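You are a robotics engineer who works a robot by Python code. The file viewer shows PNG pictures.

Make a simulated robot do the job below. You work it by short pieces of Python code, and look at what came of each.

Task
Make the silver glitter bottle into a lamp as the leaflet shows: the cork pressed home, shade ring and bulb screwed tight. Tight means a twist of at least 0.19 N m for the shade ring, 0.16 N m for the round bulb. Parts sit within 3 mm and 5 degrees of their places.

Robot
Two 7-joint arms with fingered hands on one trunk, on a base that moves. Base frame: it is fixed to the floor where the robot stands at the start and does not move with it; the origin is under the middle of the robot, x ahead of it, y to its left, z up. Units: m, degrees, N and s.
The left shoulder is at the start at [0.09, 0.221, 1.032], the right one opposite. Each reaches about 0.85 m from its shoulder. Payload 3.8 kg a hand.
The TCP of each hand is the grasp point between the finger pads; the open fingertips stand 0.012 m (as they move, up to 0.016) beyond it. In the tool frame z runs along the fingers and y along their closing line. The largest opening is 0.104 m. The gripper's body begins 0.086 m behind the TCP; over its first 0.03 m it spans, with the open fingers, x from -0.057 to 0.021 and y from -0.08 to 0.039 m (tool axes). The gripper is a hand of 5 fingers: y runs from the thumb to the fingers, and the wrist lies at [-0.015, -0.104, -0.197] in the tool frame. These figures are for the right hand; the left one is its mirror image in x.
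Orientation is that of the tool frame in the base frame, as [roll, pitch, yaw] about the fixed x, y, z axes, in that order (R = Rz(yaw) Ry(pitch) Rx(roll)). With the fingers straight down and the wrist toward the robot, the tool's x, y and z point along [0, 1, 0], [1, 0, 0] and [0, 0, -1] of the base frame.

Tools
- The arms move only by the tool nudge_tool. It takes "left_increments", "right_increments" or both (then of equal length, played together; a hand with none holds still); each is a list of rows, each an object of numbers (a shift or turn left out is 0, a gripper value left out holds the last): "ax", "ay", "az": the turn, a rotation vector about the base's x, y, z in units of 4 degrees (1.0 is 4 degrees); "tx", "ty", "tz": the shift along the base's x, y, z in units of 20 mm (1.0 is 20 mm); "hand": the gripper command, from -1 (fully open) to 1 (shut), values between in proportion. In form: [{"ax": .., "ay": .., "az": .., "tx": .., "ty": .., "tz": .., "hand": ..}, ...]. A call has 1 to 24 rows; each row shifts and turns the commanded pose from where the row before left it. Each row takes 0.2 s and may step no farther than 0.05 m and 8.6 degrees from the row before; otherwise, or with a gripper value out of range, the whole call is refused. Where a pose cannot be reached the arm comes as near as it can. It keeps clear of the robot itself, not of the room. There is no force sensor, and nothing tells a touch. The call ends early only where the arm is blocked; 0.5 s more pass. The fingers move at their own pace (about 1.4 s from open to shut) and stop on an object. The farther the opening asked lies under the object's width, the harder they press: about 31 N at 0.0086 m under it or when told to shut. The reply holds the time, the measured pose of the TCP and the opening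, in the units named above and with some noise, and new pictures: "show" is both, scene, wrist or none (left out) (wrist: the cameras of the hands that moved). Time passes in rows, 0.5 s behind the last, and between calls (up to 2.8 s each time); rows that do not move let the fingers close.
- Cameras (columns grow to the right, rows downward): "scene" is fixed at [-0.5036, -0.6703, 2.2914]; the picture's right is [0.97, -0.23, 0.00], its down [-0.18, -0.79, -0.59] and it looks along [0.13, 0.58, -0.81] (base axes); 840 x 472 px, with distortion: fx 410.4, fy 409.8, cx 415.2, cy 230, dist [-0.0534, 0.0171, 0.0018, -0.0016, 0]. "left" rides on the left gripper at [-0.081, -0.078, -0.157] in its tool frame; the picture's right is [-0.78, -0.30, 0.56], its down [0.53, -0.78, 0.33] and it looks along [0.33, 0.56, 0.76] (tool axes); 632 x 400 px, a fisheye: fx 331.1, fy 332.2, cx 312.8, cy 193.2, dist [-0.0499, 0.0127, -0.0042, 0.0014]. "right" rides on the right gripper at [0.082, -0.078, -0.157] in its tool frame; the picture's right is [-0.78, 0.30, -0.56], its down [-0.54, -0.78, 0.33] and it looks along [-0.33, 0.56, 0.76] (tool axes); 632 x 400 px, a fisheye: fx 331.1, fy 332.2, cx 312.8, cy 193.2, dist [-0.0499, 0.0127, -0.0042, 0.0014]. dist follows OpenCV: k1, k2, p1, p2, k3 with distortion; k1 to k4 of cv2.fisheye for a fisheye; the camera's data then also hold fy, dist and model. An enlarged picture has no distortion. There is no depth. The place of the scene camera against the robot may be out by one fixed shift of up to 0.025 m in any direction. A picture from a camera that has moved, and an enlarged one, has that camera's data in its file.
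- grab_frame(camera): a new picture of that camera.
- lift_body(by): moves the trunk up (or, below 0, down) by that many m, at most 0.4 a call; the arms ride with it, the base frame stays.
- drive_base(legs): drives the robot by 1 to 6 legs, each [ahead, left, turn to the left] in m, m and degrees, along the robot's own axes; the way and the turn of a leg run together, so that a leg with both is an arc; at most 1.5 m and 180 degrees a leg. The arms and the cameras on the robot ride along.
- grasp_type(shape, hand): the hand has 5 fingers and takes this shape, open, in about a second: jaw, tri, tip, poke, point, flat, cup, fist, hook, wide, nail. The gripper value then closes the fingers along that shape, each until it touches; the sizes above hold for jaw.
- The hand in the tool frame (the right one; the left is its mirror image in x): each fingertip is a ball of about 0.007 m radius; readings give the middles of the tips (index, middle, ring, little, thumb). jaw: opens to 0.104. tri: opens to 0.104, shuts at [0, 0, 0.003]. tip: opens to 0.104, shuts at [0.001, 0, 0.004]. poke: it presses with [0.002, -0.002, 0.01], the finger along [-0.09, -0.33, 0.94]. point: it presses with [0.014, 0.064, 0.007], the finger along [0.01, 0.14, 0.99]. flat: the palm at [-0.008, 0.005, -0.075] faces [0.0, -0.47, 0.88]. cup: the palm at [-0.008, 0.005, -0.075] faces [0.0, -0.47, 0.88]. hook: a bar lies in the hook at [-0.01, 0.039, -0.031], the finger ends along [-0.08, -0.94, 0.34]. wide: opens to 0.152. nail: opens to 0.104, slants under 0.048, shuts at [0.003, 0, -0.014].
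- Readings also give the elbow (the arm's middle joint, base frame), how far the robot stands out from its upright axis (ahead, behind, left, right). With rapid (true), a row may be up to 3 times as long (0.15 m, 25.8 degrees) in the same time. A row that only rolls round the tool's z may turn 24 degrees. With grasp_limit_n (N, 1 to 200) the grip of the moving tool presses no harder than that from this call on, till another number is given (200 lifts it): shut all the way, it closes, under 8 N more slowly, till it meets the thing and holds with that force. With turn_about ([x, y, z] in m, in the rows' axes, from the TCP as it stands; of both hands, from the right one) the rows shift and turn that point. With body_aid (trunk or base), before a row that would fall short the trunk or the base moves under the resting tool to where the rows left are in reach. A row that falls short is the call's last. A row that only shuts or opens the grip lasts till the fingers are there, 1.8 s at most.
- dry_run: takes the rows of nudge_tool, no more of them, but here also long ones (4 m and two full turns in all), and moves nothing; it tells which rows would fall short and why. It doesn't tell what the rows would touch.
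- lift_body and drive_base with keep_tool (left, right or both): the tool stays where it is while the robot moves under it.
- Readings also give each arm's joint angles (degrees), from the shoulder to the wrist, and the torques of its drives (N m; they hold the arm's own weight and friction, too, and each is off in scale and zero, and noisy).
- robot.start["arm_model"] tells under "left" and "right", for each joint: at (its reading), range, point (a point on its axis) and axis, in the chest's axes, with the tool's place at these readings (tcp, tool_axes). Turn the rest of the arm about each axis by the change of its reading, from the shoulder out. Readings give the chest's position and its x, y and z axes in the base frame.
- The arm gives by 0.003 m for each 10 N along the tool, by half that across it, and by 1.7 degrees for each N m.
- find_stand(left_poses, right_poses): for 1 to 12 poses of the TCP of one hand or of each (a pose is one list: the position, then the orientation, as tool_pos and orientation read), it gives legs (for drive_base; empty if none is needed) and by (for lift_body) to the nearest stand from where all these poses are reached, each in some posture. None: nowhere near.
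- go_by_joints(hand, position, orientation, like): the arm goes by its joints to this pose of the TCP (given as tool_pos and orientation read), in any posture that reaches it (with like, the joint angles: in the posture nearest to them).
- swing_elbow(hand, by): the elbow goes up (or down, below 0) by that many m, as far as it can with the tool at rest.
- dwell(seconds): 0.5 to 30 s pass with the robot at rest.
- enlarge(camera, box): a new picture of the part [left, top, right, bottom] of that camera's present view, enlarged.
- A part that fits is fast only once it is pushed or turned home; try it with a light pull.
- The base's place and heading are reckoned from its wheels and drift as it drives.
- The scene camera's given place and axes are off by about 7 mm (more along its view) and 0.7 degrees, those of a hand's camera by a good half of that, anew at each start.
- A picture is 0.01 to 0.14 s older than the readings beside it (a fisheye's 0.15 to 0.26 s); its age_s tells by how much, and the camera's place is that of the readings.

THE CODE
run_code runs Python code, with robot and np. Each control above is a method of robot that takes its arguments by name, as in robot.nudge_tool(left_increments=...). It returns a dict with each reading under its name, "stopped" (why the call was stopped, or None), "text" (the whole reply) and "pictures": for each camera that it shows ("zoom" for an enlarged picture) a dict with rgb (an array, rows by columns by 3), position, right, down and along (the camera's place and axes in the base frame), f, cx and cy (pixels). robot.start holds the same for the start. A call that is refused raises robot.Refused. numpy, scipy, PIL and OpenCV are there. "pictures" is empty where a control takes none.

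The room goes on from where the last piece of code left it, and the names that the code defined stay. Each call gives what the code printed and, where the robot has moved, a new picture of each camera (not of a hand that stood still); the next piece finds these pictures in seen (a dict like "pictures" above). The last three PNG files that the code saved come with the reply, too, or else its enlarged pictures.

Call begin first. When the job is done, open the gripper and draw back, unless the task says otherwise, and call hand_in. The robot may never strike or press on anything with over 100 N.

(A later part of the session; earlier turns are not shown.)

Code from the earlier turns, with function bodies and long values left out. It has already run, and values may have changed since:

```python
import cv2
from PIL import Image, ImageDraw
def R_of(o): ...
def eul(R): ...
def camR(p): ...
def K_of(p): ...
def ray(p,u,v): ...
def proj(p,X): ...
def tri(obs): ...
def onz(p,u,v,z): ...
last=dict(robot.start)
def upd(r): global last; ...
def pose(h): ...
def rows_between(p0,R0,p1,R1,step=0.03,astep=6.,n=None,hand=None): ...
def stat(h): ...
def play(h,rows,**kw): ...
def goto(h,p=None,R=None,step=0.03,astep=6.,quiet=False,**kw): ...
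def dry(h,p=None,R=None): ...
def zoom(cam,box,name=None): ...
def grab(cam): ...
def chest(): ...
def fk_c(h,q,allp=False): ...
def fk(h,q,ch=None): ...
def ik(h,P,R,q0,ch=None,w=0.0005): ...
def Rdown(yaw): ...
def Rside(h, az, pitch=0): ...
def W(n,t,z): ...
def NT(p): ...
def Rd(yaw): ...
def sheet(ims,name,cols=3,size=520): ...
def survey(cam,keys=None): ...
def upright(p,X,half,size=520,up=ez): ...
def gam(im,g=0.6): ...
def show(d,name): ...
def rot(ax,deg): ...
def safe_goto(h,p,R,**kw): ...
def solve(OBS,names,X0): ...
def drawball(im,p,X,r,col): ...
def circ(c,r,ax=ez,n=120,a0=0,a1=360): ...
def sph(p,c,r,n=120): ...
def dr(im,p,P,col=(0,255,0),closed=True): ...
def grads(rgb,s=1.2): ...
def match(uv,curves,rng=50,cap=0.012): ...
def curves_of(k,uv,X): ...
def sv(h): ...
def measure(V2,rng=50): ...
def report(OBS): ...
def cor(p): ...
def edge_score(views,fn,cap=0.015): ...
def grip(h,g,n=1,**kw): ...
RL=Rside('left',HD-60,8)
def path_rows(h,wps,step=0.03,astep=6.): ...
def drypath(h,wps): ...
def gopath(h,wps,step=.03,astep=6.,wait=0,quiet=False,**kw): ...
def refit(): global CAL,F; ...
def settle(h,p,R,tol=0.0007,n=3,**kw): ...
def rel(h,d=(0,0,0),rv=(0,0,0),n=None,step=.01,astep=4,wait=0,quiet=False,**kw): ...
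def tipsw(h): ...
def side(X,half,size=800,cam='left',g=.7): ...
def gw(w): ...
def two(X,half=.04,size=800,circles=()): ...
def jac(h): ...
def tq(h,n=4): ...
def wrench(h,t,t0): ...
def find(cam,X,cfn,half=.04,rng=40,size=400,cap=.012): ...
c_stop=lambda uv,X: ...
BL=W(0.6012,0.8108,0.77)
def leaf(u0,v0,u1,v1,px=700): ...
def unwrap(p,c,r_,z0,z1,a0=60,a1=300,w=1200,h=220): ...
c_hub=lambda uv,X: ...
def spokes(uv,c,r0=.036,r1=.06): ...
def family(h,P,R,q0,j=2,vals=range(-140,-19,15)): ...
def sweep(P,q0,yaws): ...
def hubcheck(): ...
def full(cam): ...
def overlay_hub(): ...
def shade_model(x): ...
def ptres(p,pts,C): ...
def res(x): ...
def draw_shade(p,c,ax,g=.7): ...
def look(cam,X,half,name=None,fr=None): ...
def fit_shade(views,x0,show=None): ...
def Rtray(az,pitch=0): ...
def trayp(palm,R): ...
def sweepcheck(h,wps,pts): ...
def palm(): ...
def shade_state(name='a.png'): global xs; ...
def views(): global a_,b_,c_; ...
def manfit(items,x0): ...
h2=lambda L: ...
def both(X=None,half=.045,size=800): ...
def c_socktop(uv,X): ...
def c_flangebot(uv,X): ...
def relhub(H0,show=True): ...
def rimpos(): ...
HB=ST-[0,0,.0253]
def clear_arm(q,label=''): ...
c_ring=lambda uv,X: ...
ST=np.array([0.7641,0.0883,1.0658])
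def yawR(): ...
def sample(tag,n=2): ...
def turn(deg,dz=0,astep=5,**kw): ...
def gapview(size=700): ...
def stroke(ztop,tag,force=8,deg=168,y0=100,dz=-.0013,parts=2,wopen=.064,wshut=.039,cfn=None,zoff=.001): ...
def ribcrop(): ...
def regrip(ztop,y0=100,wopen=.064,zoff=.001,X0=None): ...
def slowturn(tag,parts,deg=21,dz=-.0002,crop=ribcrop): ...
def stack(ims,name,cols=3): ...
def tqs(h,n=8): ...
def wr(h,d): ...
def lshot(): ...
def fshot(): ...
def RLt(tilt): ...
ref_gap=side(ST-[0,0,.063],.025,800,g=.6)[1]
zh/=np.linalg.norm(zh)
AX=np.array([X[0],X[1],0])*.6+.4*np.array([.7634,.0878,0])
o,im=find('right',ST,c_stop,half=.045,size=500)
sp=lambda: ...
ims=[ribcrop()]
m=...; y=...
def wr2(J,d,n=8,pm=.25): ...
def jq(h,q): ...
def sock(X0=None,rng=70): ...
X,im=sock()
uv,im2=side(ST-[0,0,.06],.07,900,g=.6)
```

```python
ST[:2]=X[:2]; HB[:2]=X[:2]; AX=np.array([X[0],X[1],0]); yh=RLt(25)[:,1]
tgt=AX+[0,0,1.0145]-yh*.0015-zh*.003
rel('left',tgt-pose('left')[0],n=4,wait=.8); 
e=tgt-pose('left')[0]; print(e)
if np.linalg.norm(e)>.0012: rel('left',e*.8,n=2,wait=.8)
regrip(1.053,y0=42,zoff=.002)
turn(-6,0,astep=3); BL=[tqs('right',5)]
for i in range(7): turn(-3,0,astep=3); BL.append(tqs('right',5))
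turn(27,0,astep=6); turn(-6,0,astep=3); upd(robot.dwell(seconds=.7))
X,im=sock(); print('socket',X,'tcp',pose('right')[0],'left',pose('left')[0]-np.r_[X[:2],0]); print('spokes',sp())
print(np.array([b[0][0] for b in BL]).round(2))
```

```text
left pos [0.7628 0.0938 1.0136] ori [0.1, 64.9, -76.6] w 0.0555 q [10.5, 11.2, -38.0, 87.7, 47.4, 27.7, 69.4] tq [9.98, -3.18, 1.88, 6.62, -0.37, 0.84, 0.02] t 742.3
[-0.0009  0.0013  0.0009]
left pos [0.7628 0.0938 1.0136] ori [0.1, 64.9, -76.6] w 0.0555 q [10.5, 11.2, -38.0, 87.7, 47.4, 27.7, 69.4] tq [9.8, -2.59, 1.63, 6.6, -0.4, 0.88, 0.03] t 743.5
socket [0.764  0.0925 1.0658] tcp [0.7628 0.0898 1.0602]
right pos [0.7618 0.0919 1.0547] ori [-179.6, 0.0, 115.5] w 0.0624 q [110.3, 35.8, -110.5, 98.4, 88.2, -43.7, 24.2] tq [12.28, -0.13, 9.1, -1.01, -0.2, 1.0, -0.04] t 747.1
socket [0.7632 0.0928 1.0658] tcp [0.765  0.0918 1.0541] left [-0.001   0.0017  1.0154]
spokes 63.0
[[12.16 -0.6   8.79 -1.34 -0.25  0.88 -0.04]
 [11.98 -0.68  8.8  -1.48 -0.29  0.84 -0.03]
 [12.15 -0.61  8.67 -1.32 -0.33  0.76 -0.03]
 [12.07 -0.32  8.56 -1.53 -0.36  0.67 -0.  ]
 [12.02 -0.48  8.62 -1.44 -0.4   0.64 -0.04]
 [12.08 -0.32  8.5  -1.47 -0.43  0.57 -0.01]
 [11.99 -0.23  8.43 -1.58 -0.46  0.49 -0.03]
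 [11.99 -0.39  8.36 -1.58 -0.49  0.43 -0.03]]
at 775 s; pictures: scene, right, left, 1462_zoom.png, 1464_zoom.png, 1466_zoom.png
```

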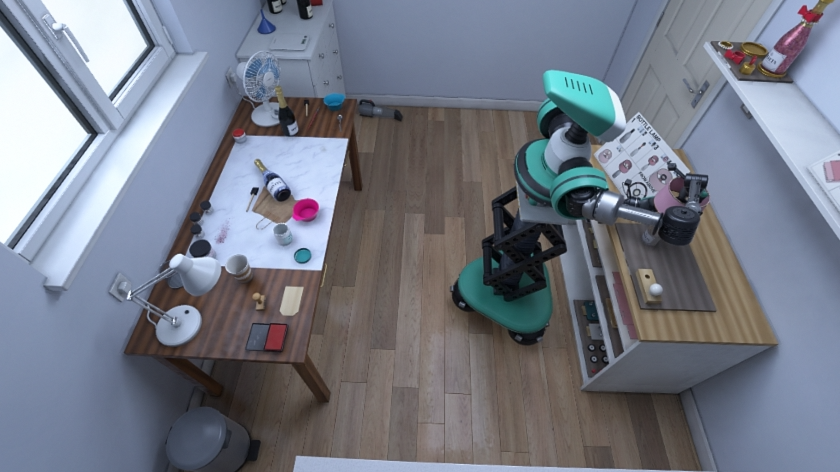

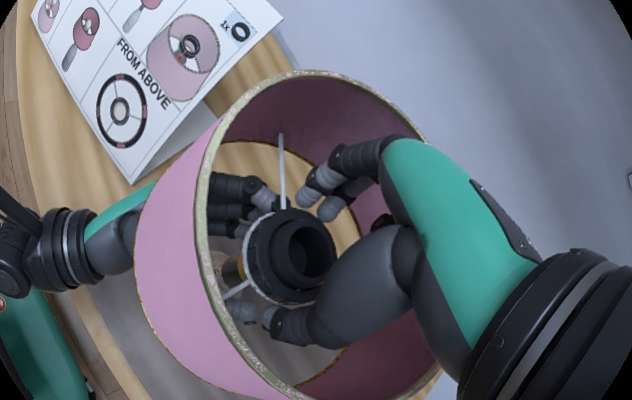

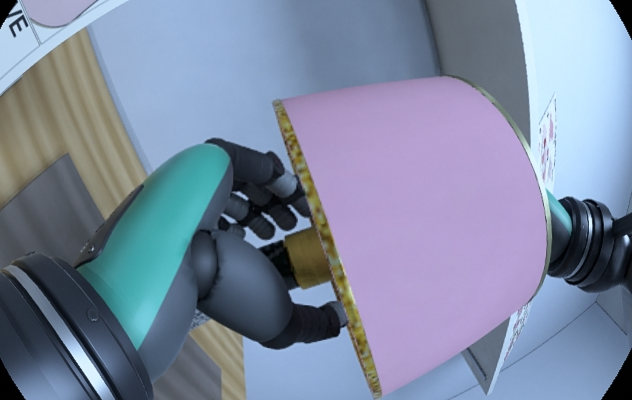

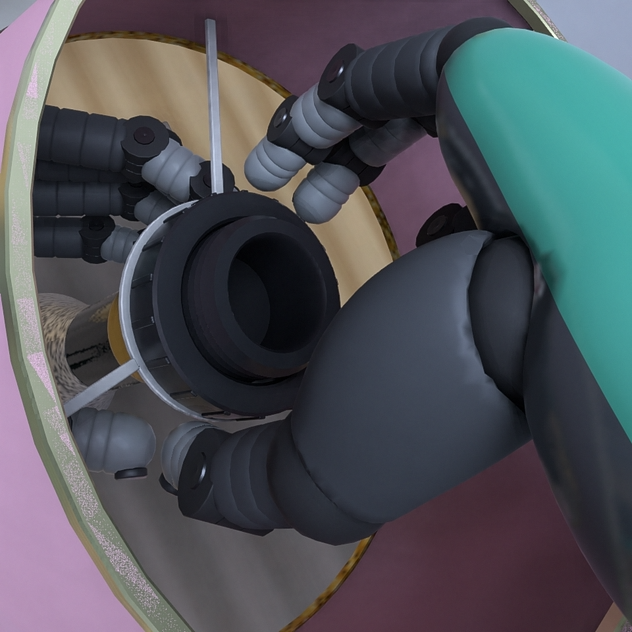

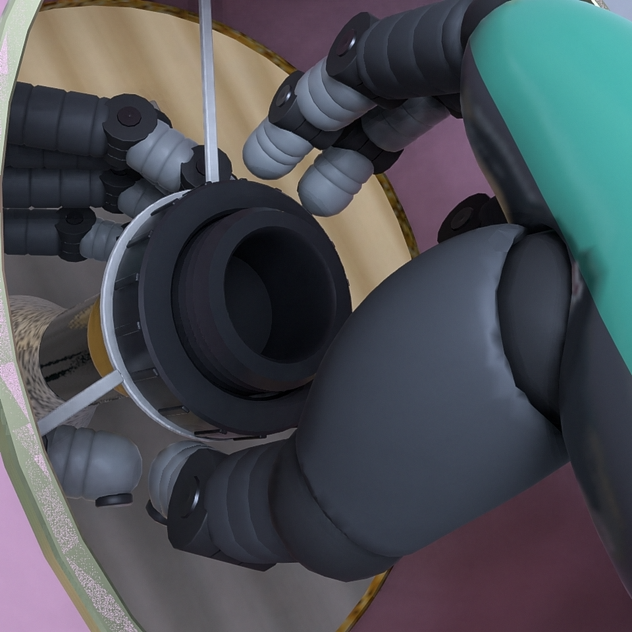

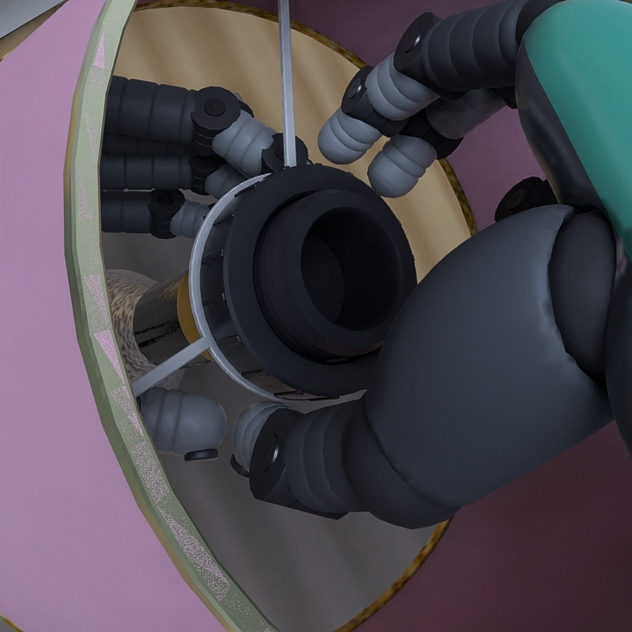

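```python
rel('right',[-.0012,.0007,.0005],n=2,quiet=True)
grip('right',gw(.040),grasp_limit_n=5,n=2)
grip('left',gw(.028),grasp_limit_n=5,n=2)
grip('right',gw(.036),grasp_limit_n=13,n=2)
grip('left',gw(.018),grasp_limit_n=22,n=2); upd(robot.dwell(seconds=.6))
m,s,y=tqs('right',4); mL0=m[1]; print('gripped',round(y,1),round(BL[0][2],1),wr2(jac('right'),m[0]-BL[0][0][0])[0].round(2),last['right_width'],last['left_width'])
ims=[ribcrop()]
for i in range(7):
    turn(-3,0,astep=3); m,s,y=tqs('right',5); w=wr2(jac('right'),m[0]-BL[i+1][0][0])[0]; wl=wr2(jac('left'),m[1]-BL[i+1][0][1])[0]
    print(round(y,1),round(BL[i+1][2],1),w.round(2),'L',wl.round(2),last['right_width'],last['left_width'])
    ims.append(ribcrop())
    if w[5]<-.33 or last['left_width']<.02 or last['right_width']<.044: break
while len(ims)%3: ims.append(0*ims[0])
Image.fromarray(np.vstack([np.hstack(ims[k:k+3]) for k in range(0,len(ims),3)])).save('a.png')
```

```text
gripped 36.0 36.2 [-1.71 -0.74 -0.21 -0.12 -0.03 -0.09] 0.0472 0.027
33.5 33.2 [-1.91 -1.91  2.22 -0.06 -0.05 -0.14] L [ 0.89  2.59 -0.05  0.14  0.14 -0.02] 0.0478 0.0269
30.5 30.2 [-1.81 -1.19  2.   -0.07  0.14 -0.28] L [ 2.48  2.16 -0.81  0.06 -0.03 -0.1 ] 0.0477 0.0268
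27.5 27.2 [-2.19 -1.04  1.53 -0.03 -0.16 -0.31] L [ 2.3   2.16 -0.47 -0.07 -0.16  0.01] 0.0477 0.0267
24.6 24.2 [-2.06 -1.16  1.68 -0.02 -0.19 -0.38] L [1.67 1.31 0.31 0.01 0.11 0.29] 0.0478 0.0267
at 795 s; pictures: scene, right, left, a.png
```

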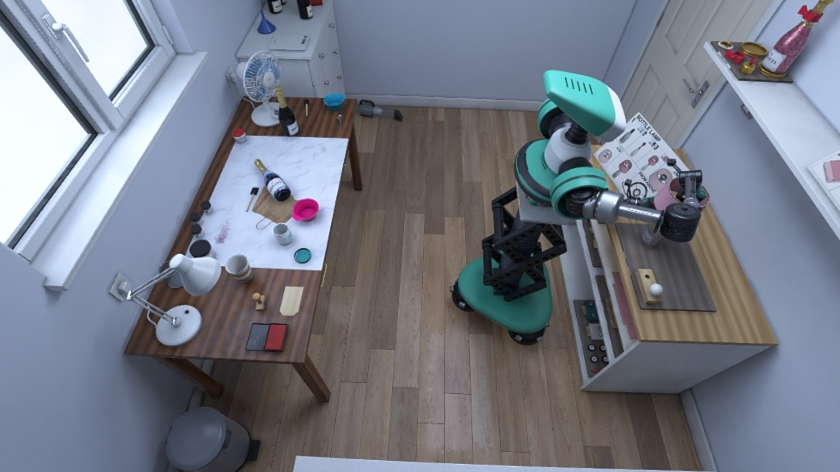

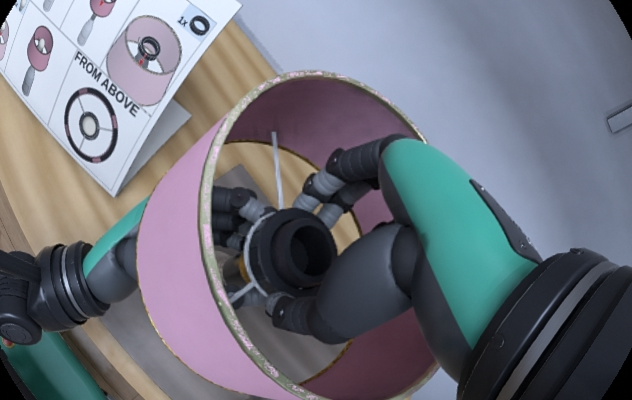

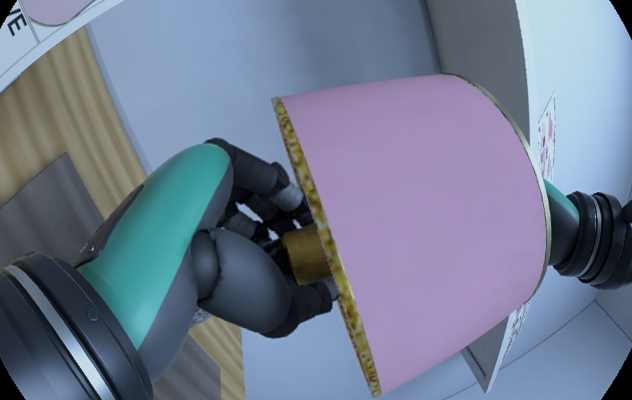

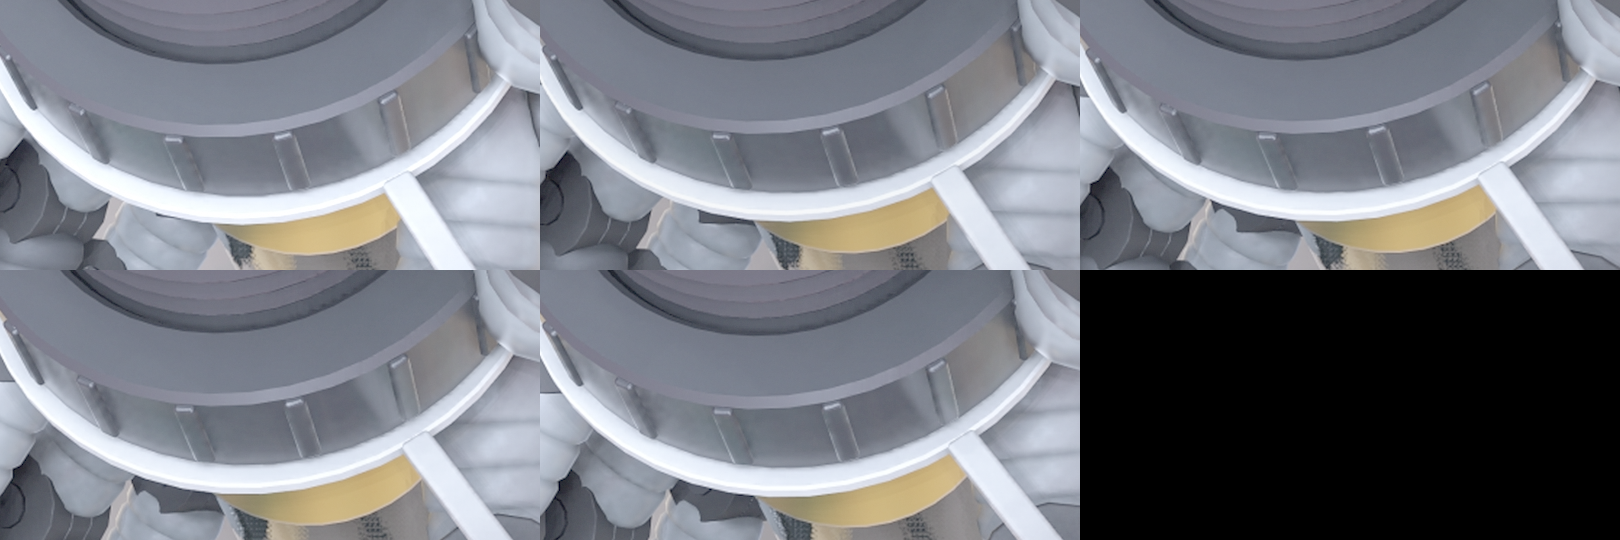

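```python
m1,s1,y1=tqs('right',8); print('hold',wr2(jac('right'),m1[0]-BL[4][0][0])[0].round(3))
grip('right',gw(.062),n=1); m0,s0,y0_=tqs('right',8)
print((m1-m0).round(3))
print('release R',wr2(jac('right'),m1[0]-m0[0])[0].round(3),'L',wr2(jac('left'),m1[1]-m0[1])[0].round(3),'yaw',y0_-y1,last['left_width'])
X,im=sock(); print('socket',X)
HB[:2]=X[:2]; print('spokes',sp())
Image.fromarray(ribcrop()).save('a.png')
```

```text
hold [-1.847 -1.173  1.794 -0.132 -0.159 -0.429]
[[ 0.727  0.885  0.216 -0.465 -0.069 -0.479  0.195]
 [ 0.099  0.547  1.51  -0.556  0.324  0.253 -0.078]]
release R [-1.571 -1.091  1.864 -0.156 -0.092 -0.412] L [ 1.987  0.913 -0.147  0.067  0.124  0.382] yaw -0.46265271598833735 0.0269
socket [0.7637 0.0939 1.0658]
spokes 56.5
at 805 s; pictures: scene, right, a.png
```

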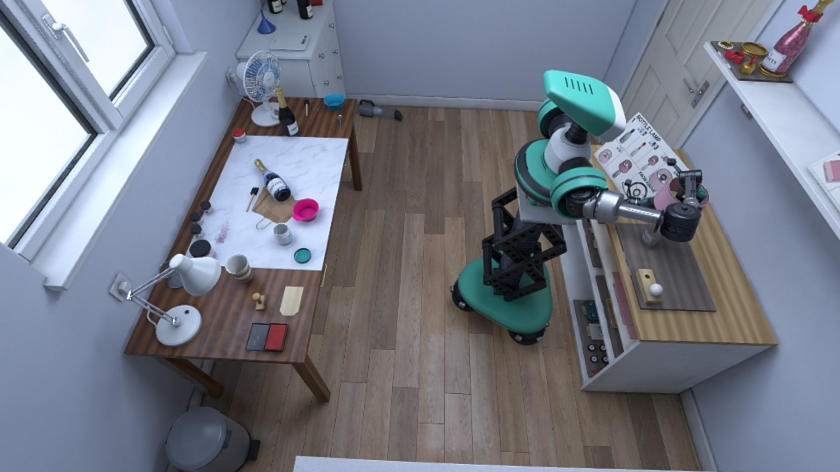

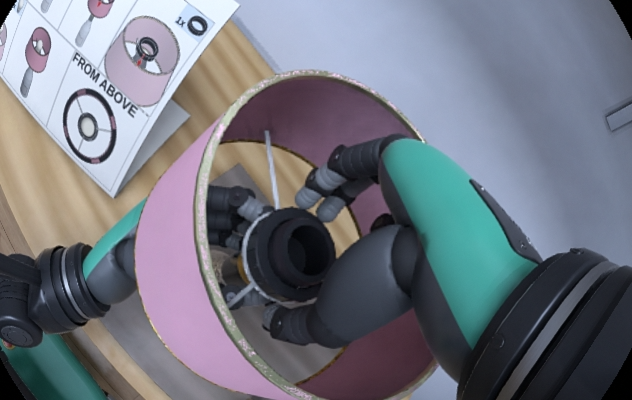

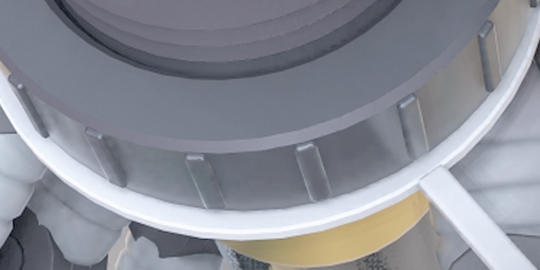

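```python
grip('left',gw(.030),n=2); grip('left',gw(.056),n=1); upd(robot.dwell(seconds=.8))
X,im=sock(); print('socket free',X); ST[:2]=X[:2]; HB[:2]=X[:2]; AX=np.array([X[0],X[1],0])
rel('left',np.array([0,0,-.03])-zh*.01,n=4,quiet=True); grip('left',-.85)
PB=AX+[.0022,-.0052,.8575]
gopath('left',[(AX+[0,0,.9]-zh*.008,RL),(PB,RL)],step=.015,astep=4,wait=.8)
rel('right',[0,0,.006],n=2,quiet=True)
obs=[]
for yy in (100,20,-60):
    turn(yy-yawR(),astep=8); upd(robot.dwell(seconds=.8)); o,im=find('right',ST,c_stop,half=.045,size=500,rng=30); obs.append(o); print(yy,onz(*o,ST[2]),pose('right')[0])
print(tri(obs))
uv,im=side(ST-[0,0,.05],.04,900,g=.6)
for z_,r_,c_ in [(1.002,.0172,(0,255,0)),(1.0355,.027,(0,255,255))]: dr(im,uv,circ(AX+[0,0,z_],r_),c_)
Image.fromarray(im).save('a.png'); print(tipsw('left')-AX)
```

```text
socket free [0.7643 0.0935 1.0658]
left pos [0.7663 0.0899 0.8564] ori [-179.2, 81.9, 104.2] w 0.0963 q [4.5, 3.8, -27.3, 79.2, 42.7, 5.6, 47.2] tq [9.7, -3.68, 0.75, 6.93, -0.14, 0.91, 0.11] t 812.9
100 [0.7623 0.0937 1.0658] [0.7609 0.0938 1.0608]
20 [0.7629 0.0931 1.0658] [0.7614 0.0937 1.0621]
-60 [0.7627 0.0943 1.0658] [0.7613 0.0939 1.0606]
(array([0.7626, 0.0937, 1.0657]), [0.0002, 0.0006, 0.0005])
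[[ 0.0559  0.003   0.8638]
 [ 0.0561  0.005   0.8461]
 [ 0.0557  0.0102  0.8291]
 [ 0.0484  0.03    0.8171]
 [-0.0521 -0.0212  0.8575]]
at 823 s; pictures: scene, right, left, a.png
```

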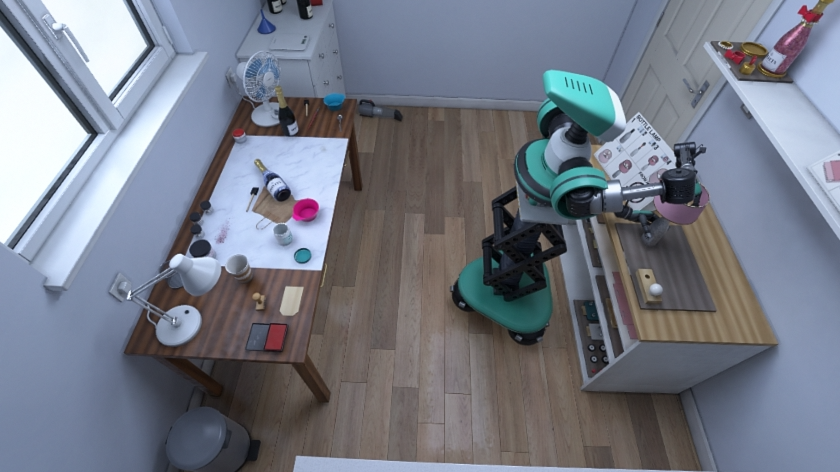

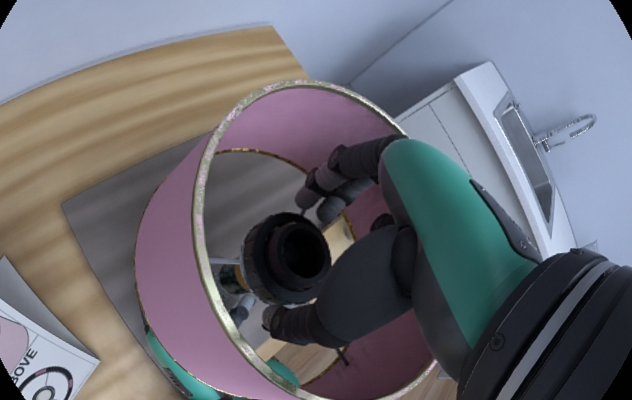

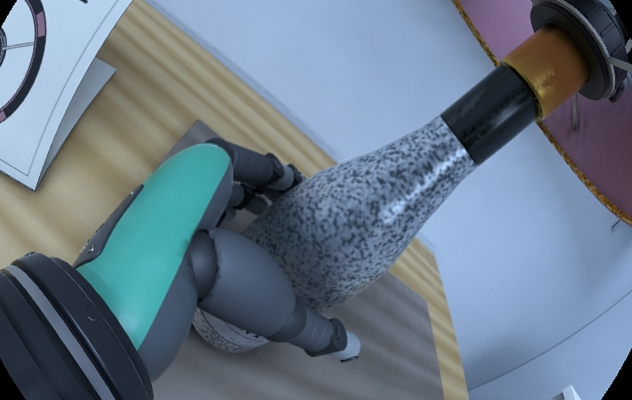

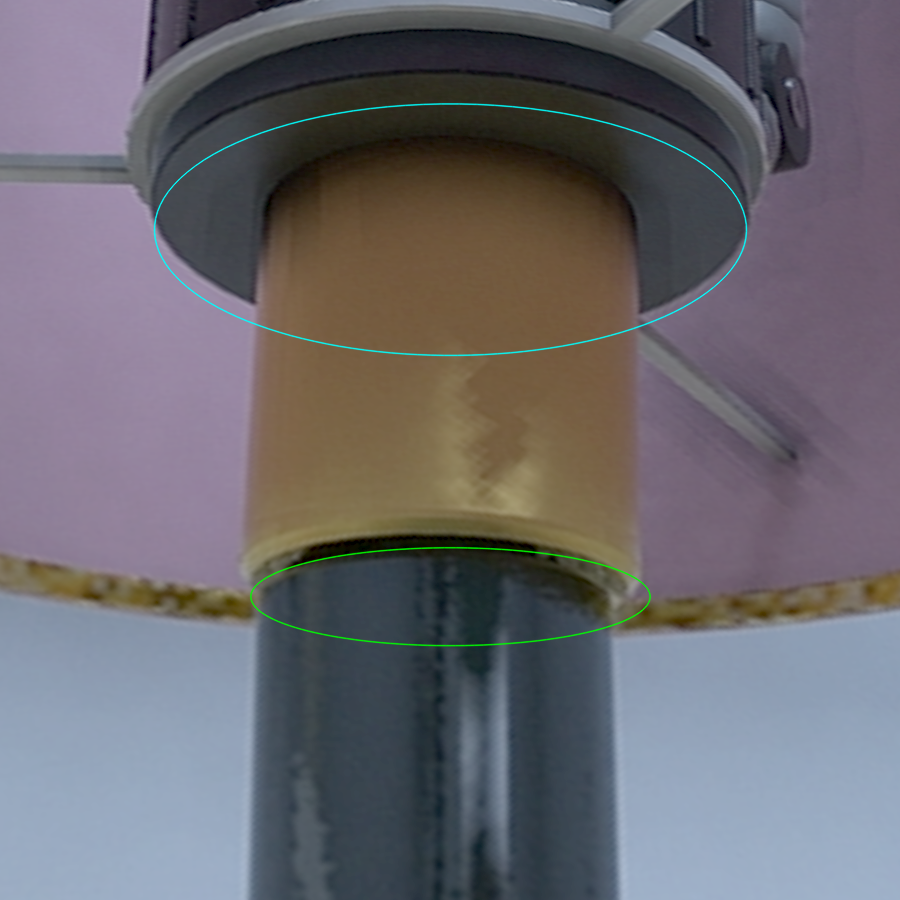

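```python
upd(robot.dwell(seconds=.6))
new_gap=side(np.array([ST[0],ST[1],1.0028]),.025,800,g=.6)[1]
sheet([ref_gap,new_gap],'a.png',2,800)
uv,im=side(np.array([ST[0],ST[1],.99]),.06,1000,g=.6)
for z_,r_,c_ in [(1.002,.0172,(0,255,0)),(1.0355,.027,(0,255,255)),(.958,.0155,(255,0,0))]: dr(im,uv,circ([.7626,.0937,z_],r_),c_)
Image.fromarray(im).save('b.png')
```

```text
at 824 s; pictures: scene, a.png, b.png
```

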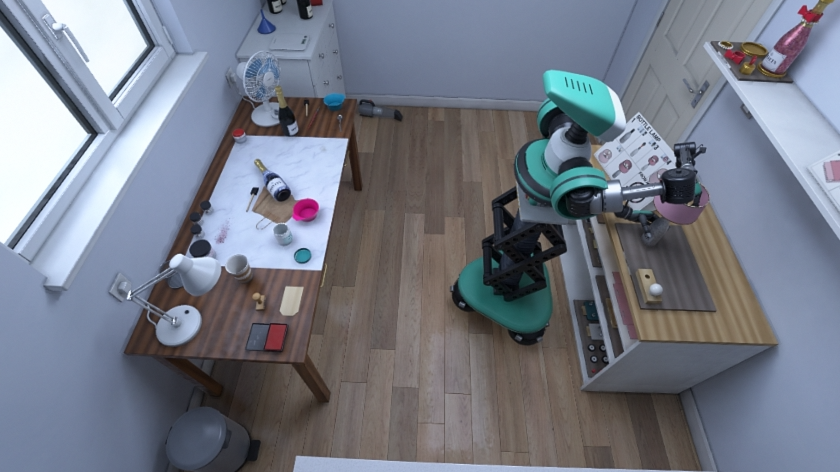

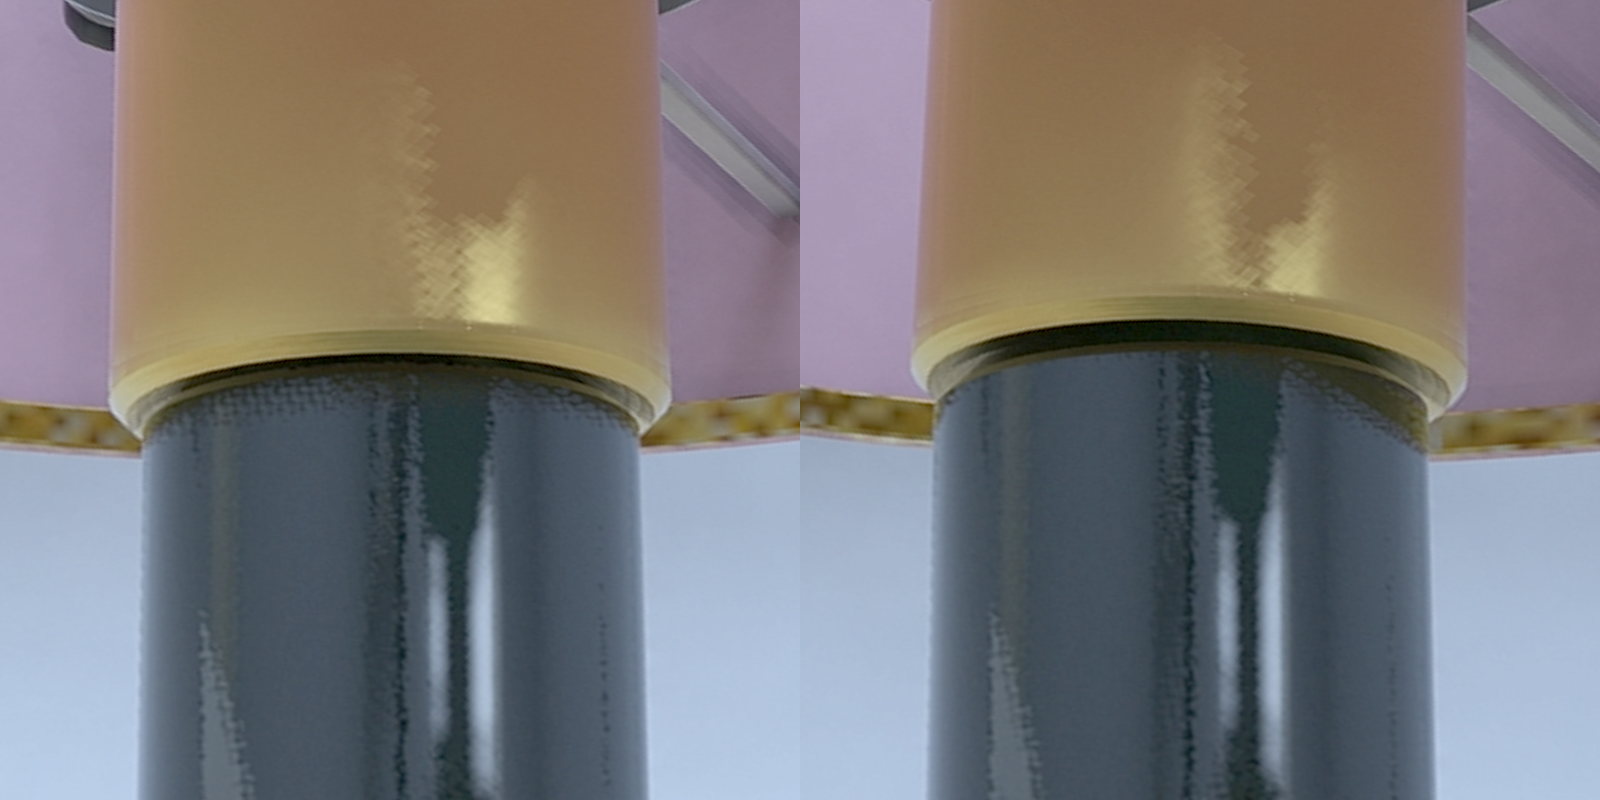

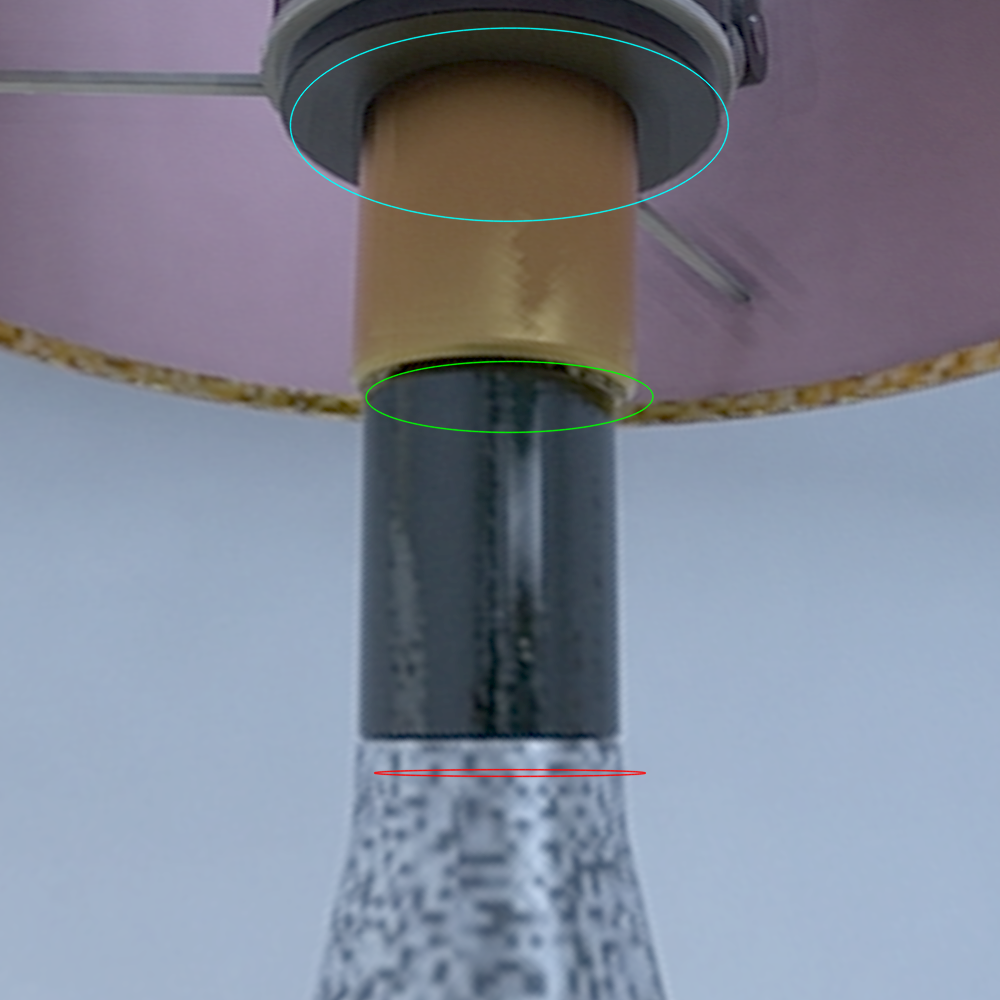

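```python
grip('left',gw(.072)); grip('left',gw(.052),grasp_limit_n=6,n=2); grip('left',1,grasp_limit_n=24,n=2); upd(robot.dwell(seconds=.6)); stat('left')
ST[:2]=[.7630,.0935]
regrip(1.053,y0=30,zoff=.002); X,im=sock(); print('socket',X)
def gapim(txt=''):
    im=side(np.array([ST[0],ST[1],1.008]),.027,620,g=.55)[1]; cv2.putText(im,txt,(5,25),0,.8,(255,255,255),2); return im
ims=[gapim('free')]
mb,_,_=tqs('right',6)
grip('right',gw(.036),grasp_limit_n=16,n=2); upd(robot.dwell(seconds=.6))
m,s,y=tqs('right',3); print('gripped',pose('right')[0],wr2(jac('right'),m[0]-mb[0])[0].round(2),last['right_width']); ims.append(gapim('gripped'))
for i in range(4):
    rel('right',[0,0,-.002],n=2,quiet=True); m,s,y=tqs('right',3); w=wr2(jac('right'),m[0]-mb[0])[0]; print(pose('right')[0],w.round(2),last['right_width']); ims.append(gapim('%.0f N'%-w[2]))
    if w[2]<-14 or last['right_width']<.045: break
sheet(ims,'a.png',3,620)
```

```text
left pos [0.7663 0.0884 0.8567] ori [178.8, 81.9, 102.3] w 0.0538 q [4.5, 3.7, -27.2, 79.1, 42.1, 5.8, 47.5] tq [9.64, -2.02, 1.57, 6.67, 0.09, 1.09, 0.23] t 827.8
socket [0.7642 0.0953 1.0658] tcp [0.7634 0.0934 1.062 ]
right pos [0.7622 0.0932 1.0534] ori [-179.9, -0.2, 103.5] w 0.0638 q [114.9, 33.2, -116.0, 101.5, 79.0, -44.5, 46.5] tq [12.29, -0.25, 8.5, -1.56, -0.34, 0.73, -0.04] t 833.7
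socket [0.7645 0.0938 1.0658]
gripped [0.7621 0.0935 1.0533] [-0.52 -1.12  0.85 -0.02  0.27  0.1 ] 0.047
[0.7625 0.0941 1.0533] [-0.63 -0.67 -1.93 -0.11  0.1  -0.02] 0.047
[0.762  0.0943 1.053 ] [-1.1  -1.56 -5.07 -0.17  0.31 -0.05] 0.047
[0.7615 0.0943 1.0528] [-1.75 -0.49 -7.88 -0.32  0.07 -0.21] 0.0476
[0.7614 0.0949 1.0526] [-1.31 -0.08 -9.53 -0.33  0.07 -0.15] 0.0476
at 849 s; pictures: scene, right, left, a.png
```

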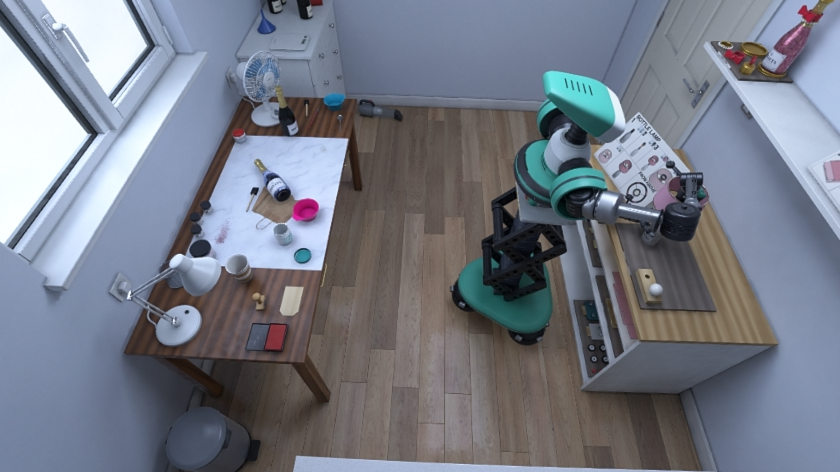

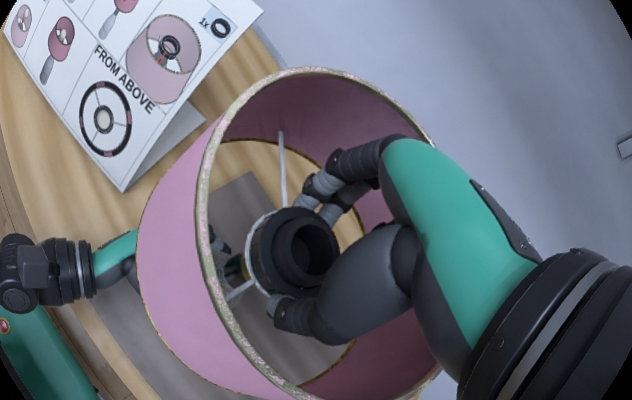

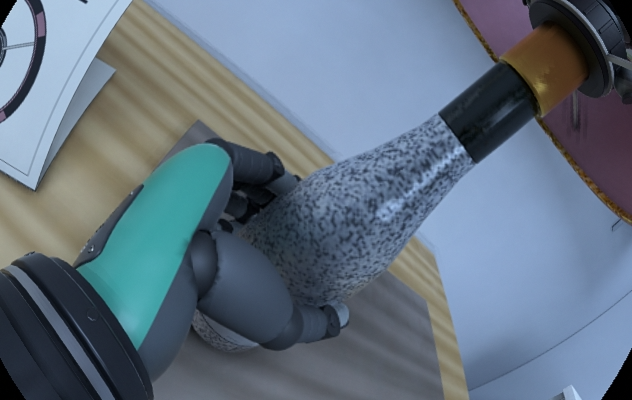

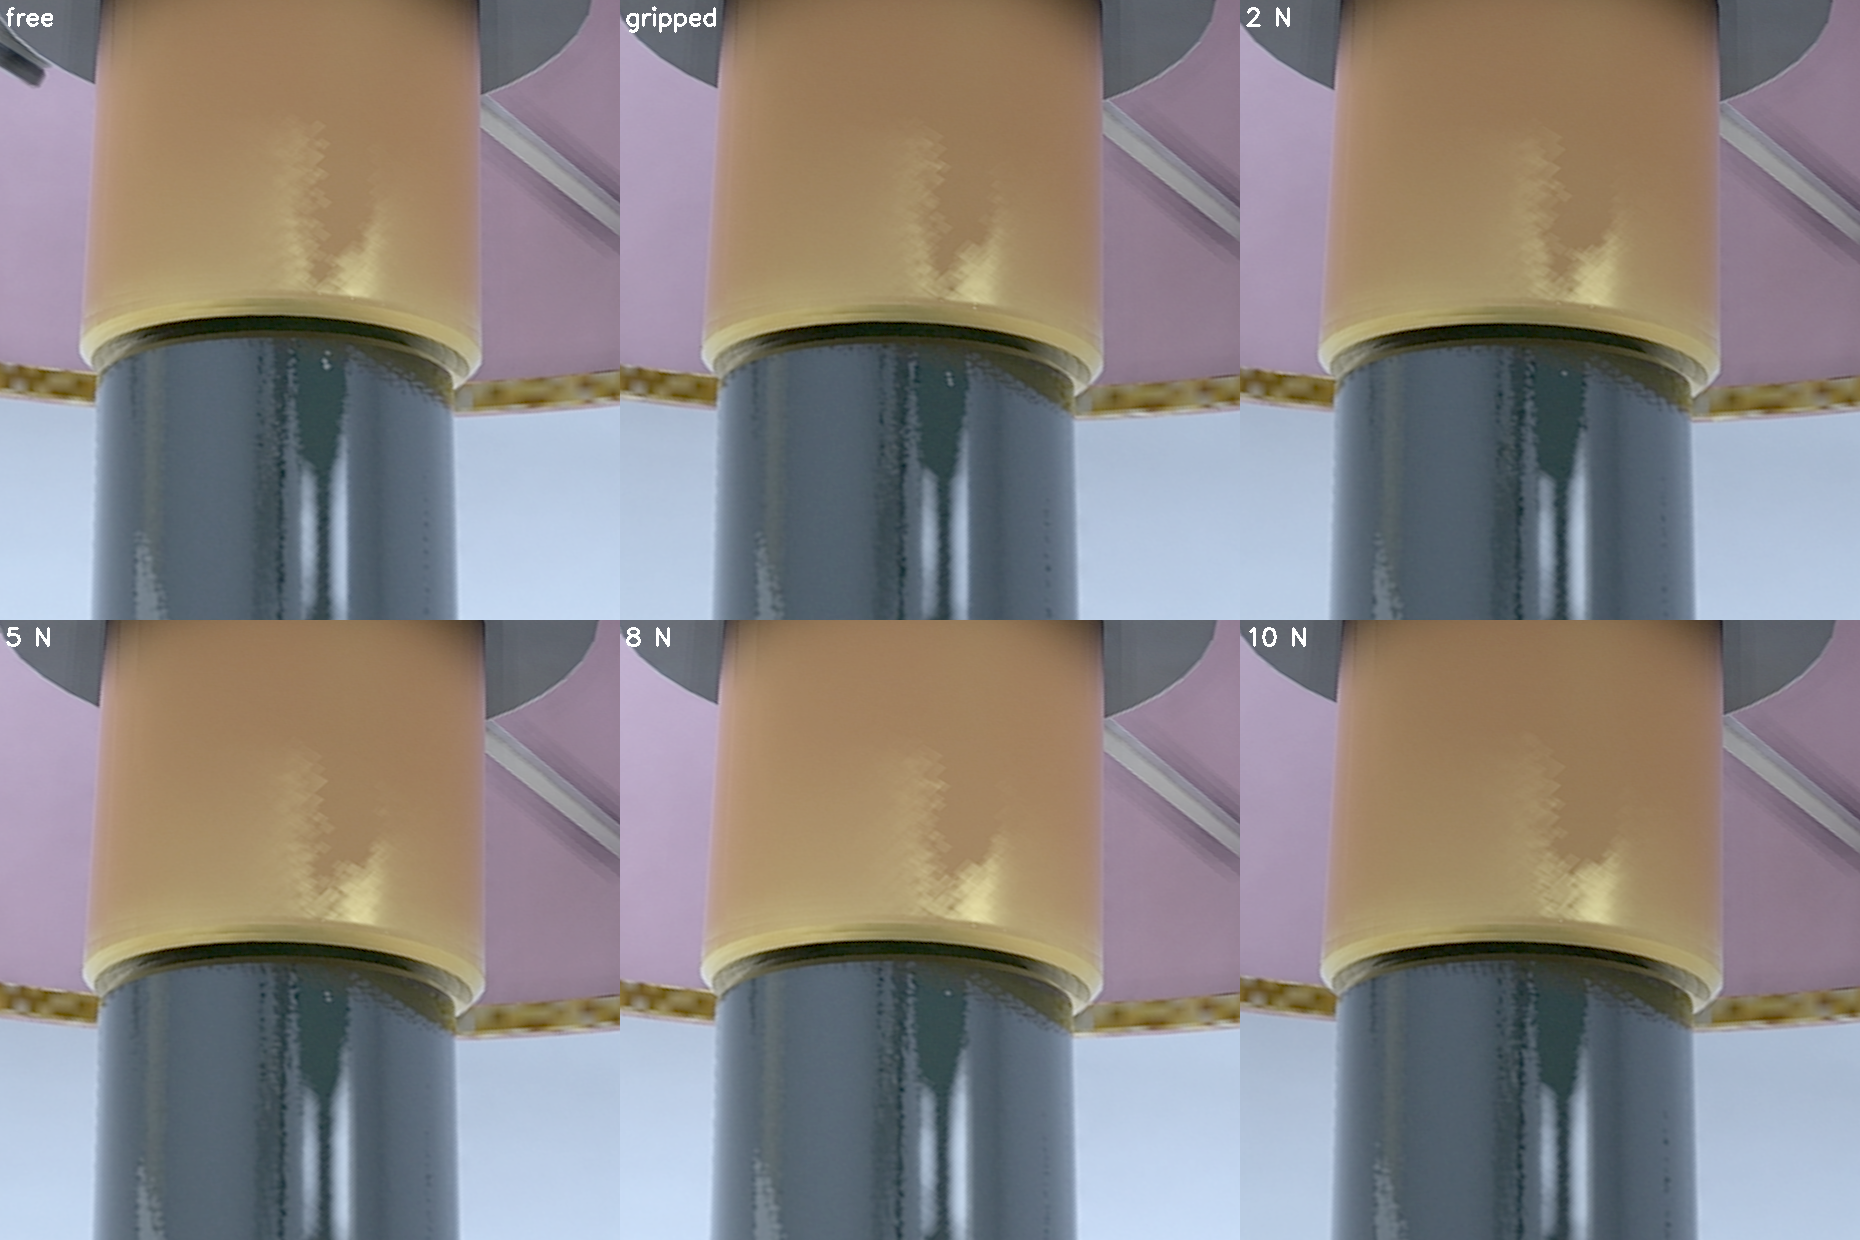

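```python
rel('right',[0,0,.007],n=3,quiet=True); grip('right',gw(.062),n=1); rel('right',[0,0,.011],n=3,wait=.8)
X,im=sock(); print('socket',X); tp=pose('right')[0]
rel('right',[X[0]-tp[0]+.0003,X[1]-tp[1]+.0005,1.0645-tp[2]],n=2,wait=.6)
grip('right',gw(.044),n=1); mb,_,_=tqs('right',6)
ims=[gapim('free')]
grip('right',gw(.016),grasp_limit_n=26,n=2); upd(robot.dwell(seconds=.6))
m,s,y=tqs('right',3); print('gripped',pose('right')[0],wr2(jac('right'),m[0]-mb[0])[0].round(2),last['right_width']); ims.append(gapim('gripped'))
cz=0
for i in range(4):
    rel('right',[0,0,-.0035],n=2,quiet=True); cz-=.0035; m,s,y=tqs('right',3); w=wr2(jac('right'),m[0]-mb[0])[0]; print(pose('right')[0],w.round(2),last['right_width']); ims.append(gapim('%.0f N'%-w[2]))
    if w[2]<-25 or last['right_width']<.02: break
sheet(ims,'a.png',3,620)
Image.fromarray(side(ST,.045,800,'right',.55)[1]).save('b.png')
```

```text
right pos [0.7623 0.0934 1.0638] ori [-180.0, -0.1, 103.4] w 0.0623 q [116.0, 33.3, -115.9, 101.6, 80.5, -45.0, 45.8] tq [12.08, -0.92, 8.36, -1.76, -0.32, 0.75, -0.01] t 853.4
socket [0.7618 0.0959 1.0658]
right pos [0.761  0.0969 1.0633] ori [-180.0, -0.1, 103.4] w 0.0623 q [115.9, 32.8, -115.7, 101.6, 80.3, -45.2, 46.4] tq [11.95, -0.26, 8.38, -1.86, -0.32, 0.76, -0.03] t 854.9
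gripped [0.7626 0.0982 1.0677] [-0.56 -0.23 -0.43 -0.09  0.06  0.01] 0.0336
[0.7625 0.0983 1.0676] [-1.45 -0.67 -4.57 -0.12 -0.09 -0.04] 0.0336
[0.7614 0.0985 1.0661] [ -0.57  -0.22 -10.47  -0.25  -0.1   -0.16] 0.0336
[0.7618 0.0983 1.0658] [ -0.88  -1.77 -14.34  -0.28  -0.14  -0.19] 0.0336
[0.763  0.0963 1.0658] [  0.24  -1.05 -19.03  -0.55   0.07  -0.32] 0.0336
at 871 s; pictures: scene, right, a.png, b.png
```

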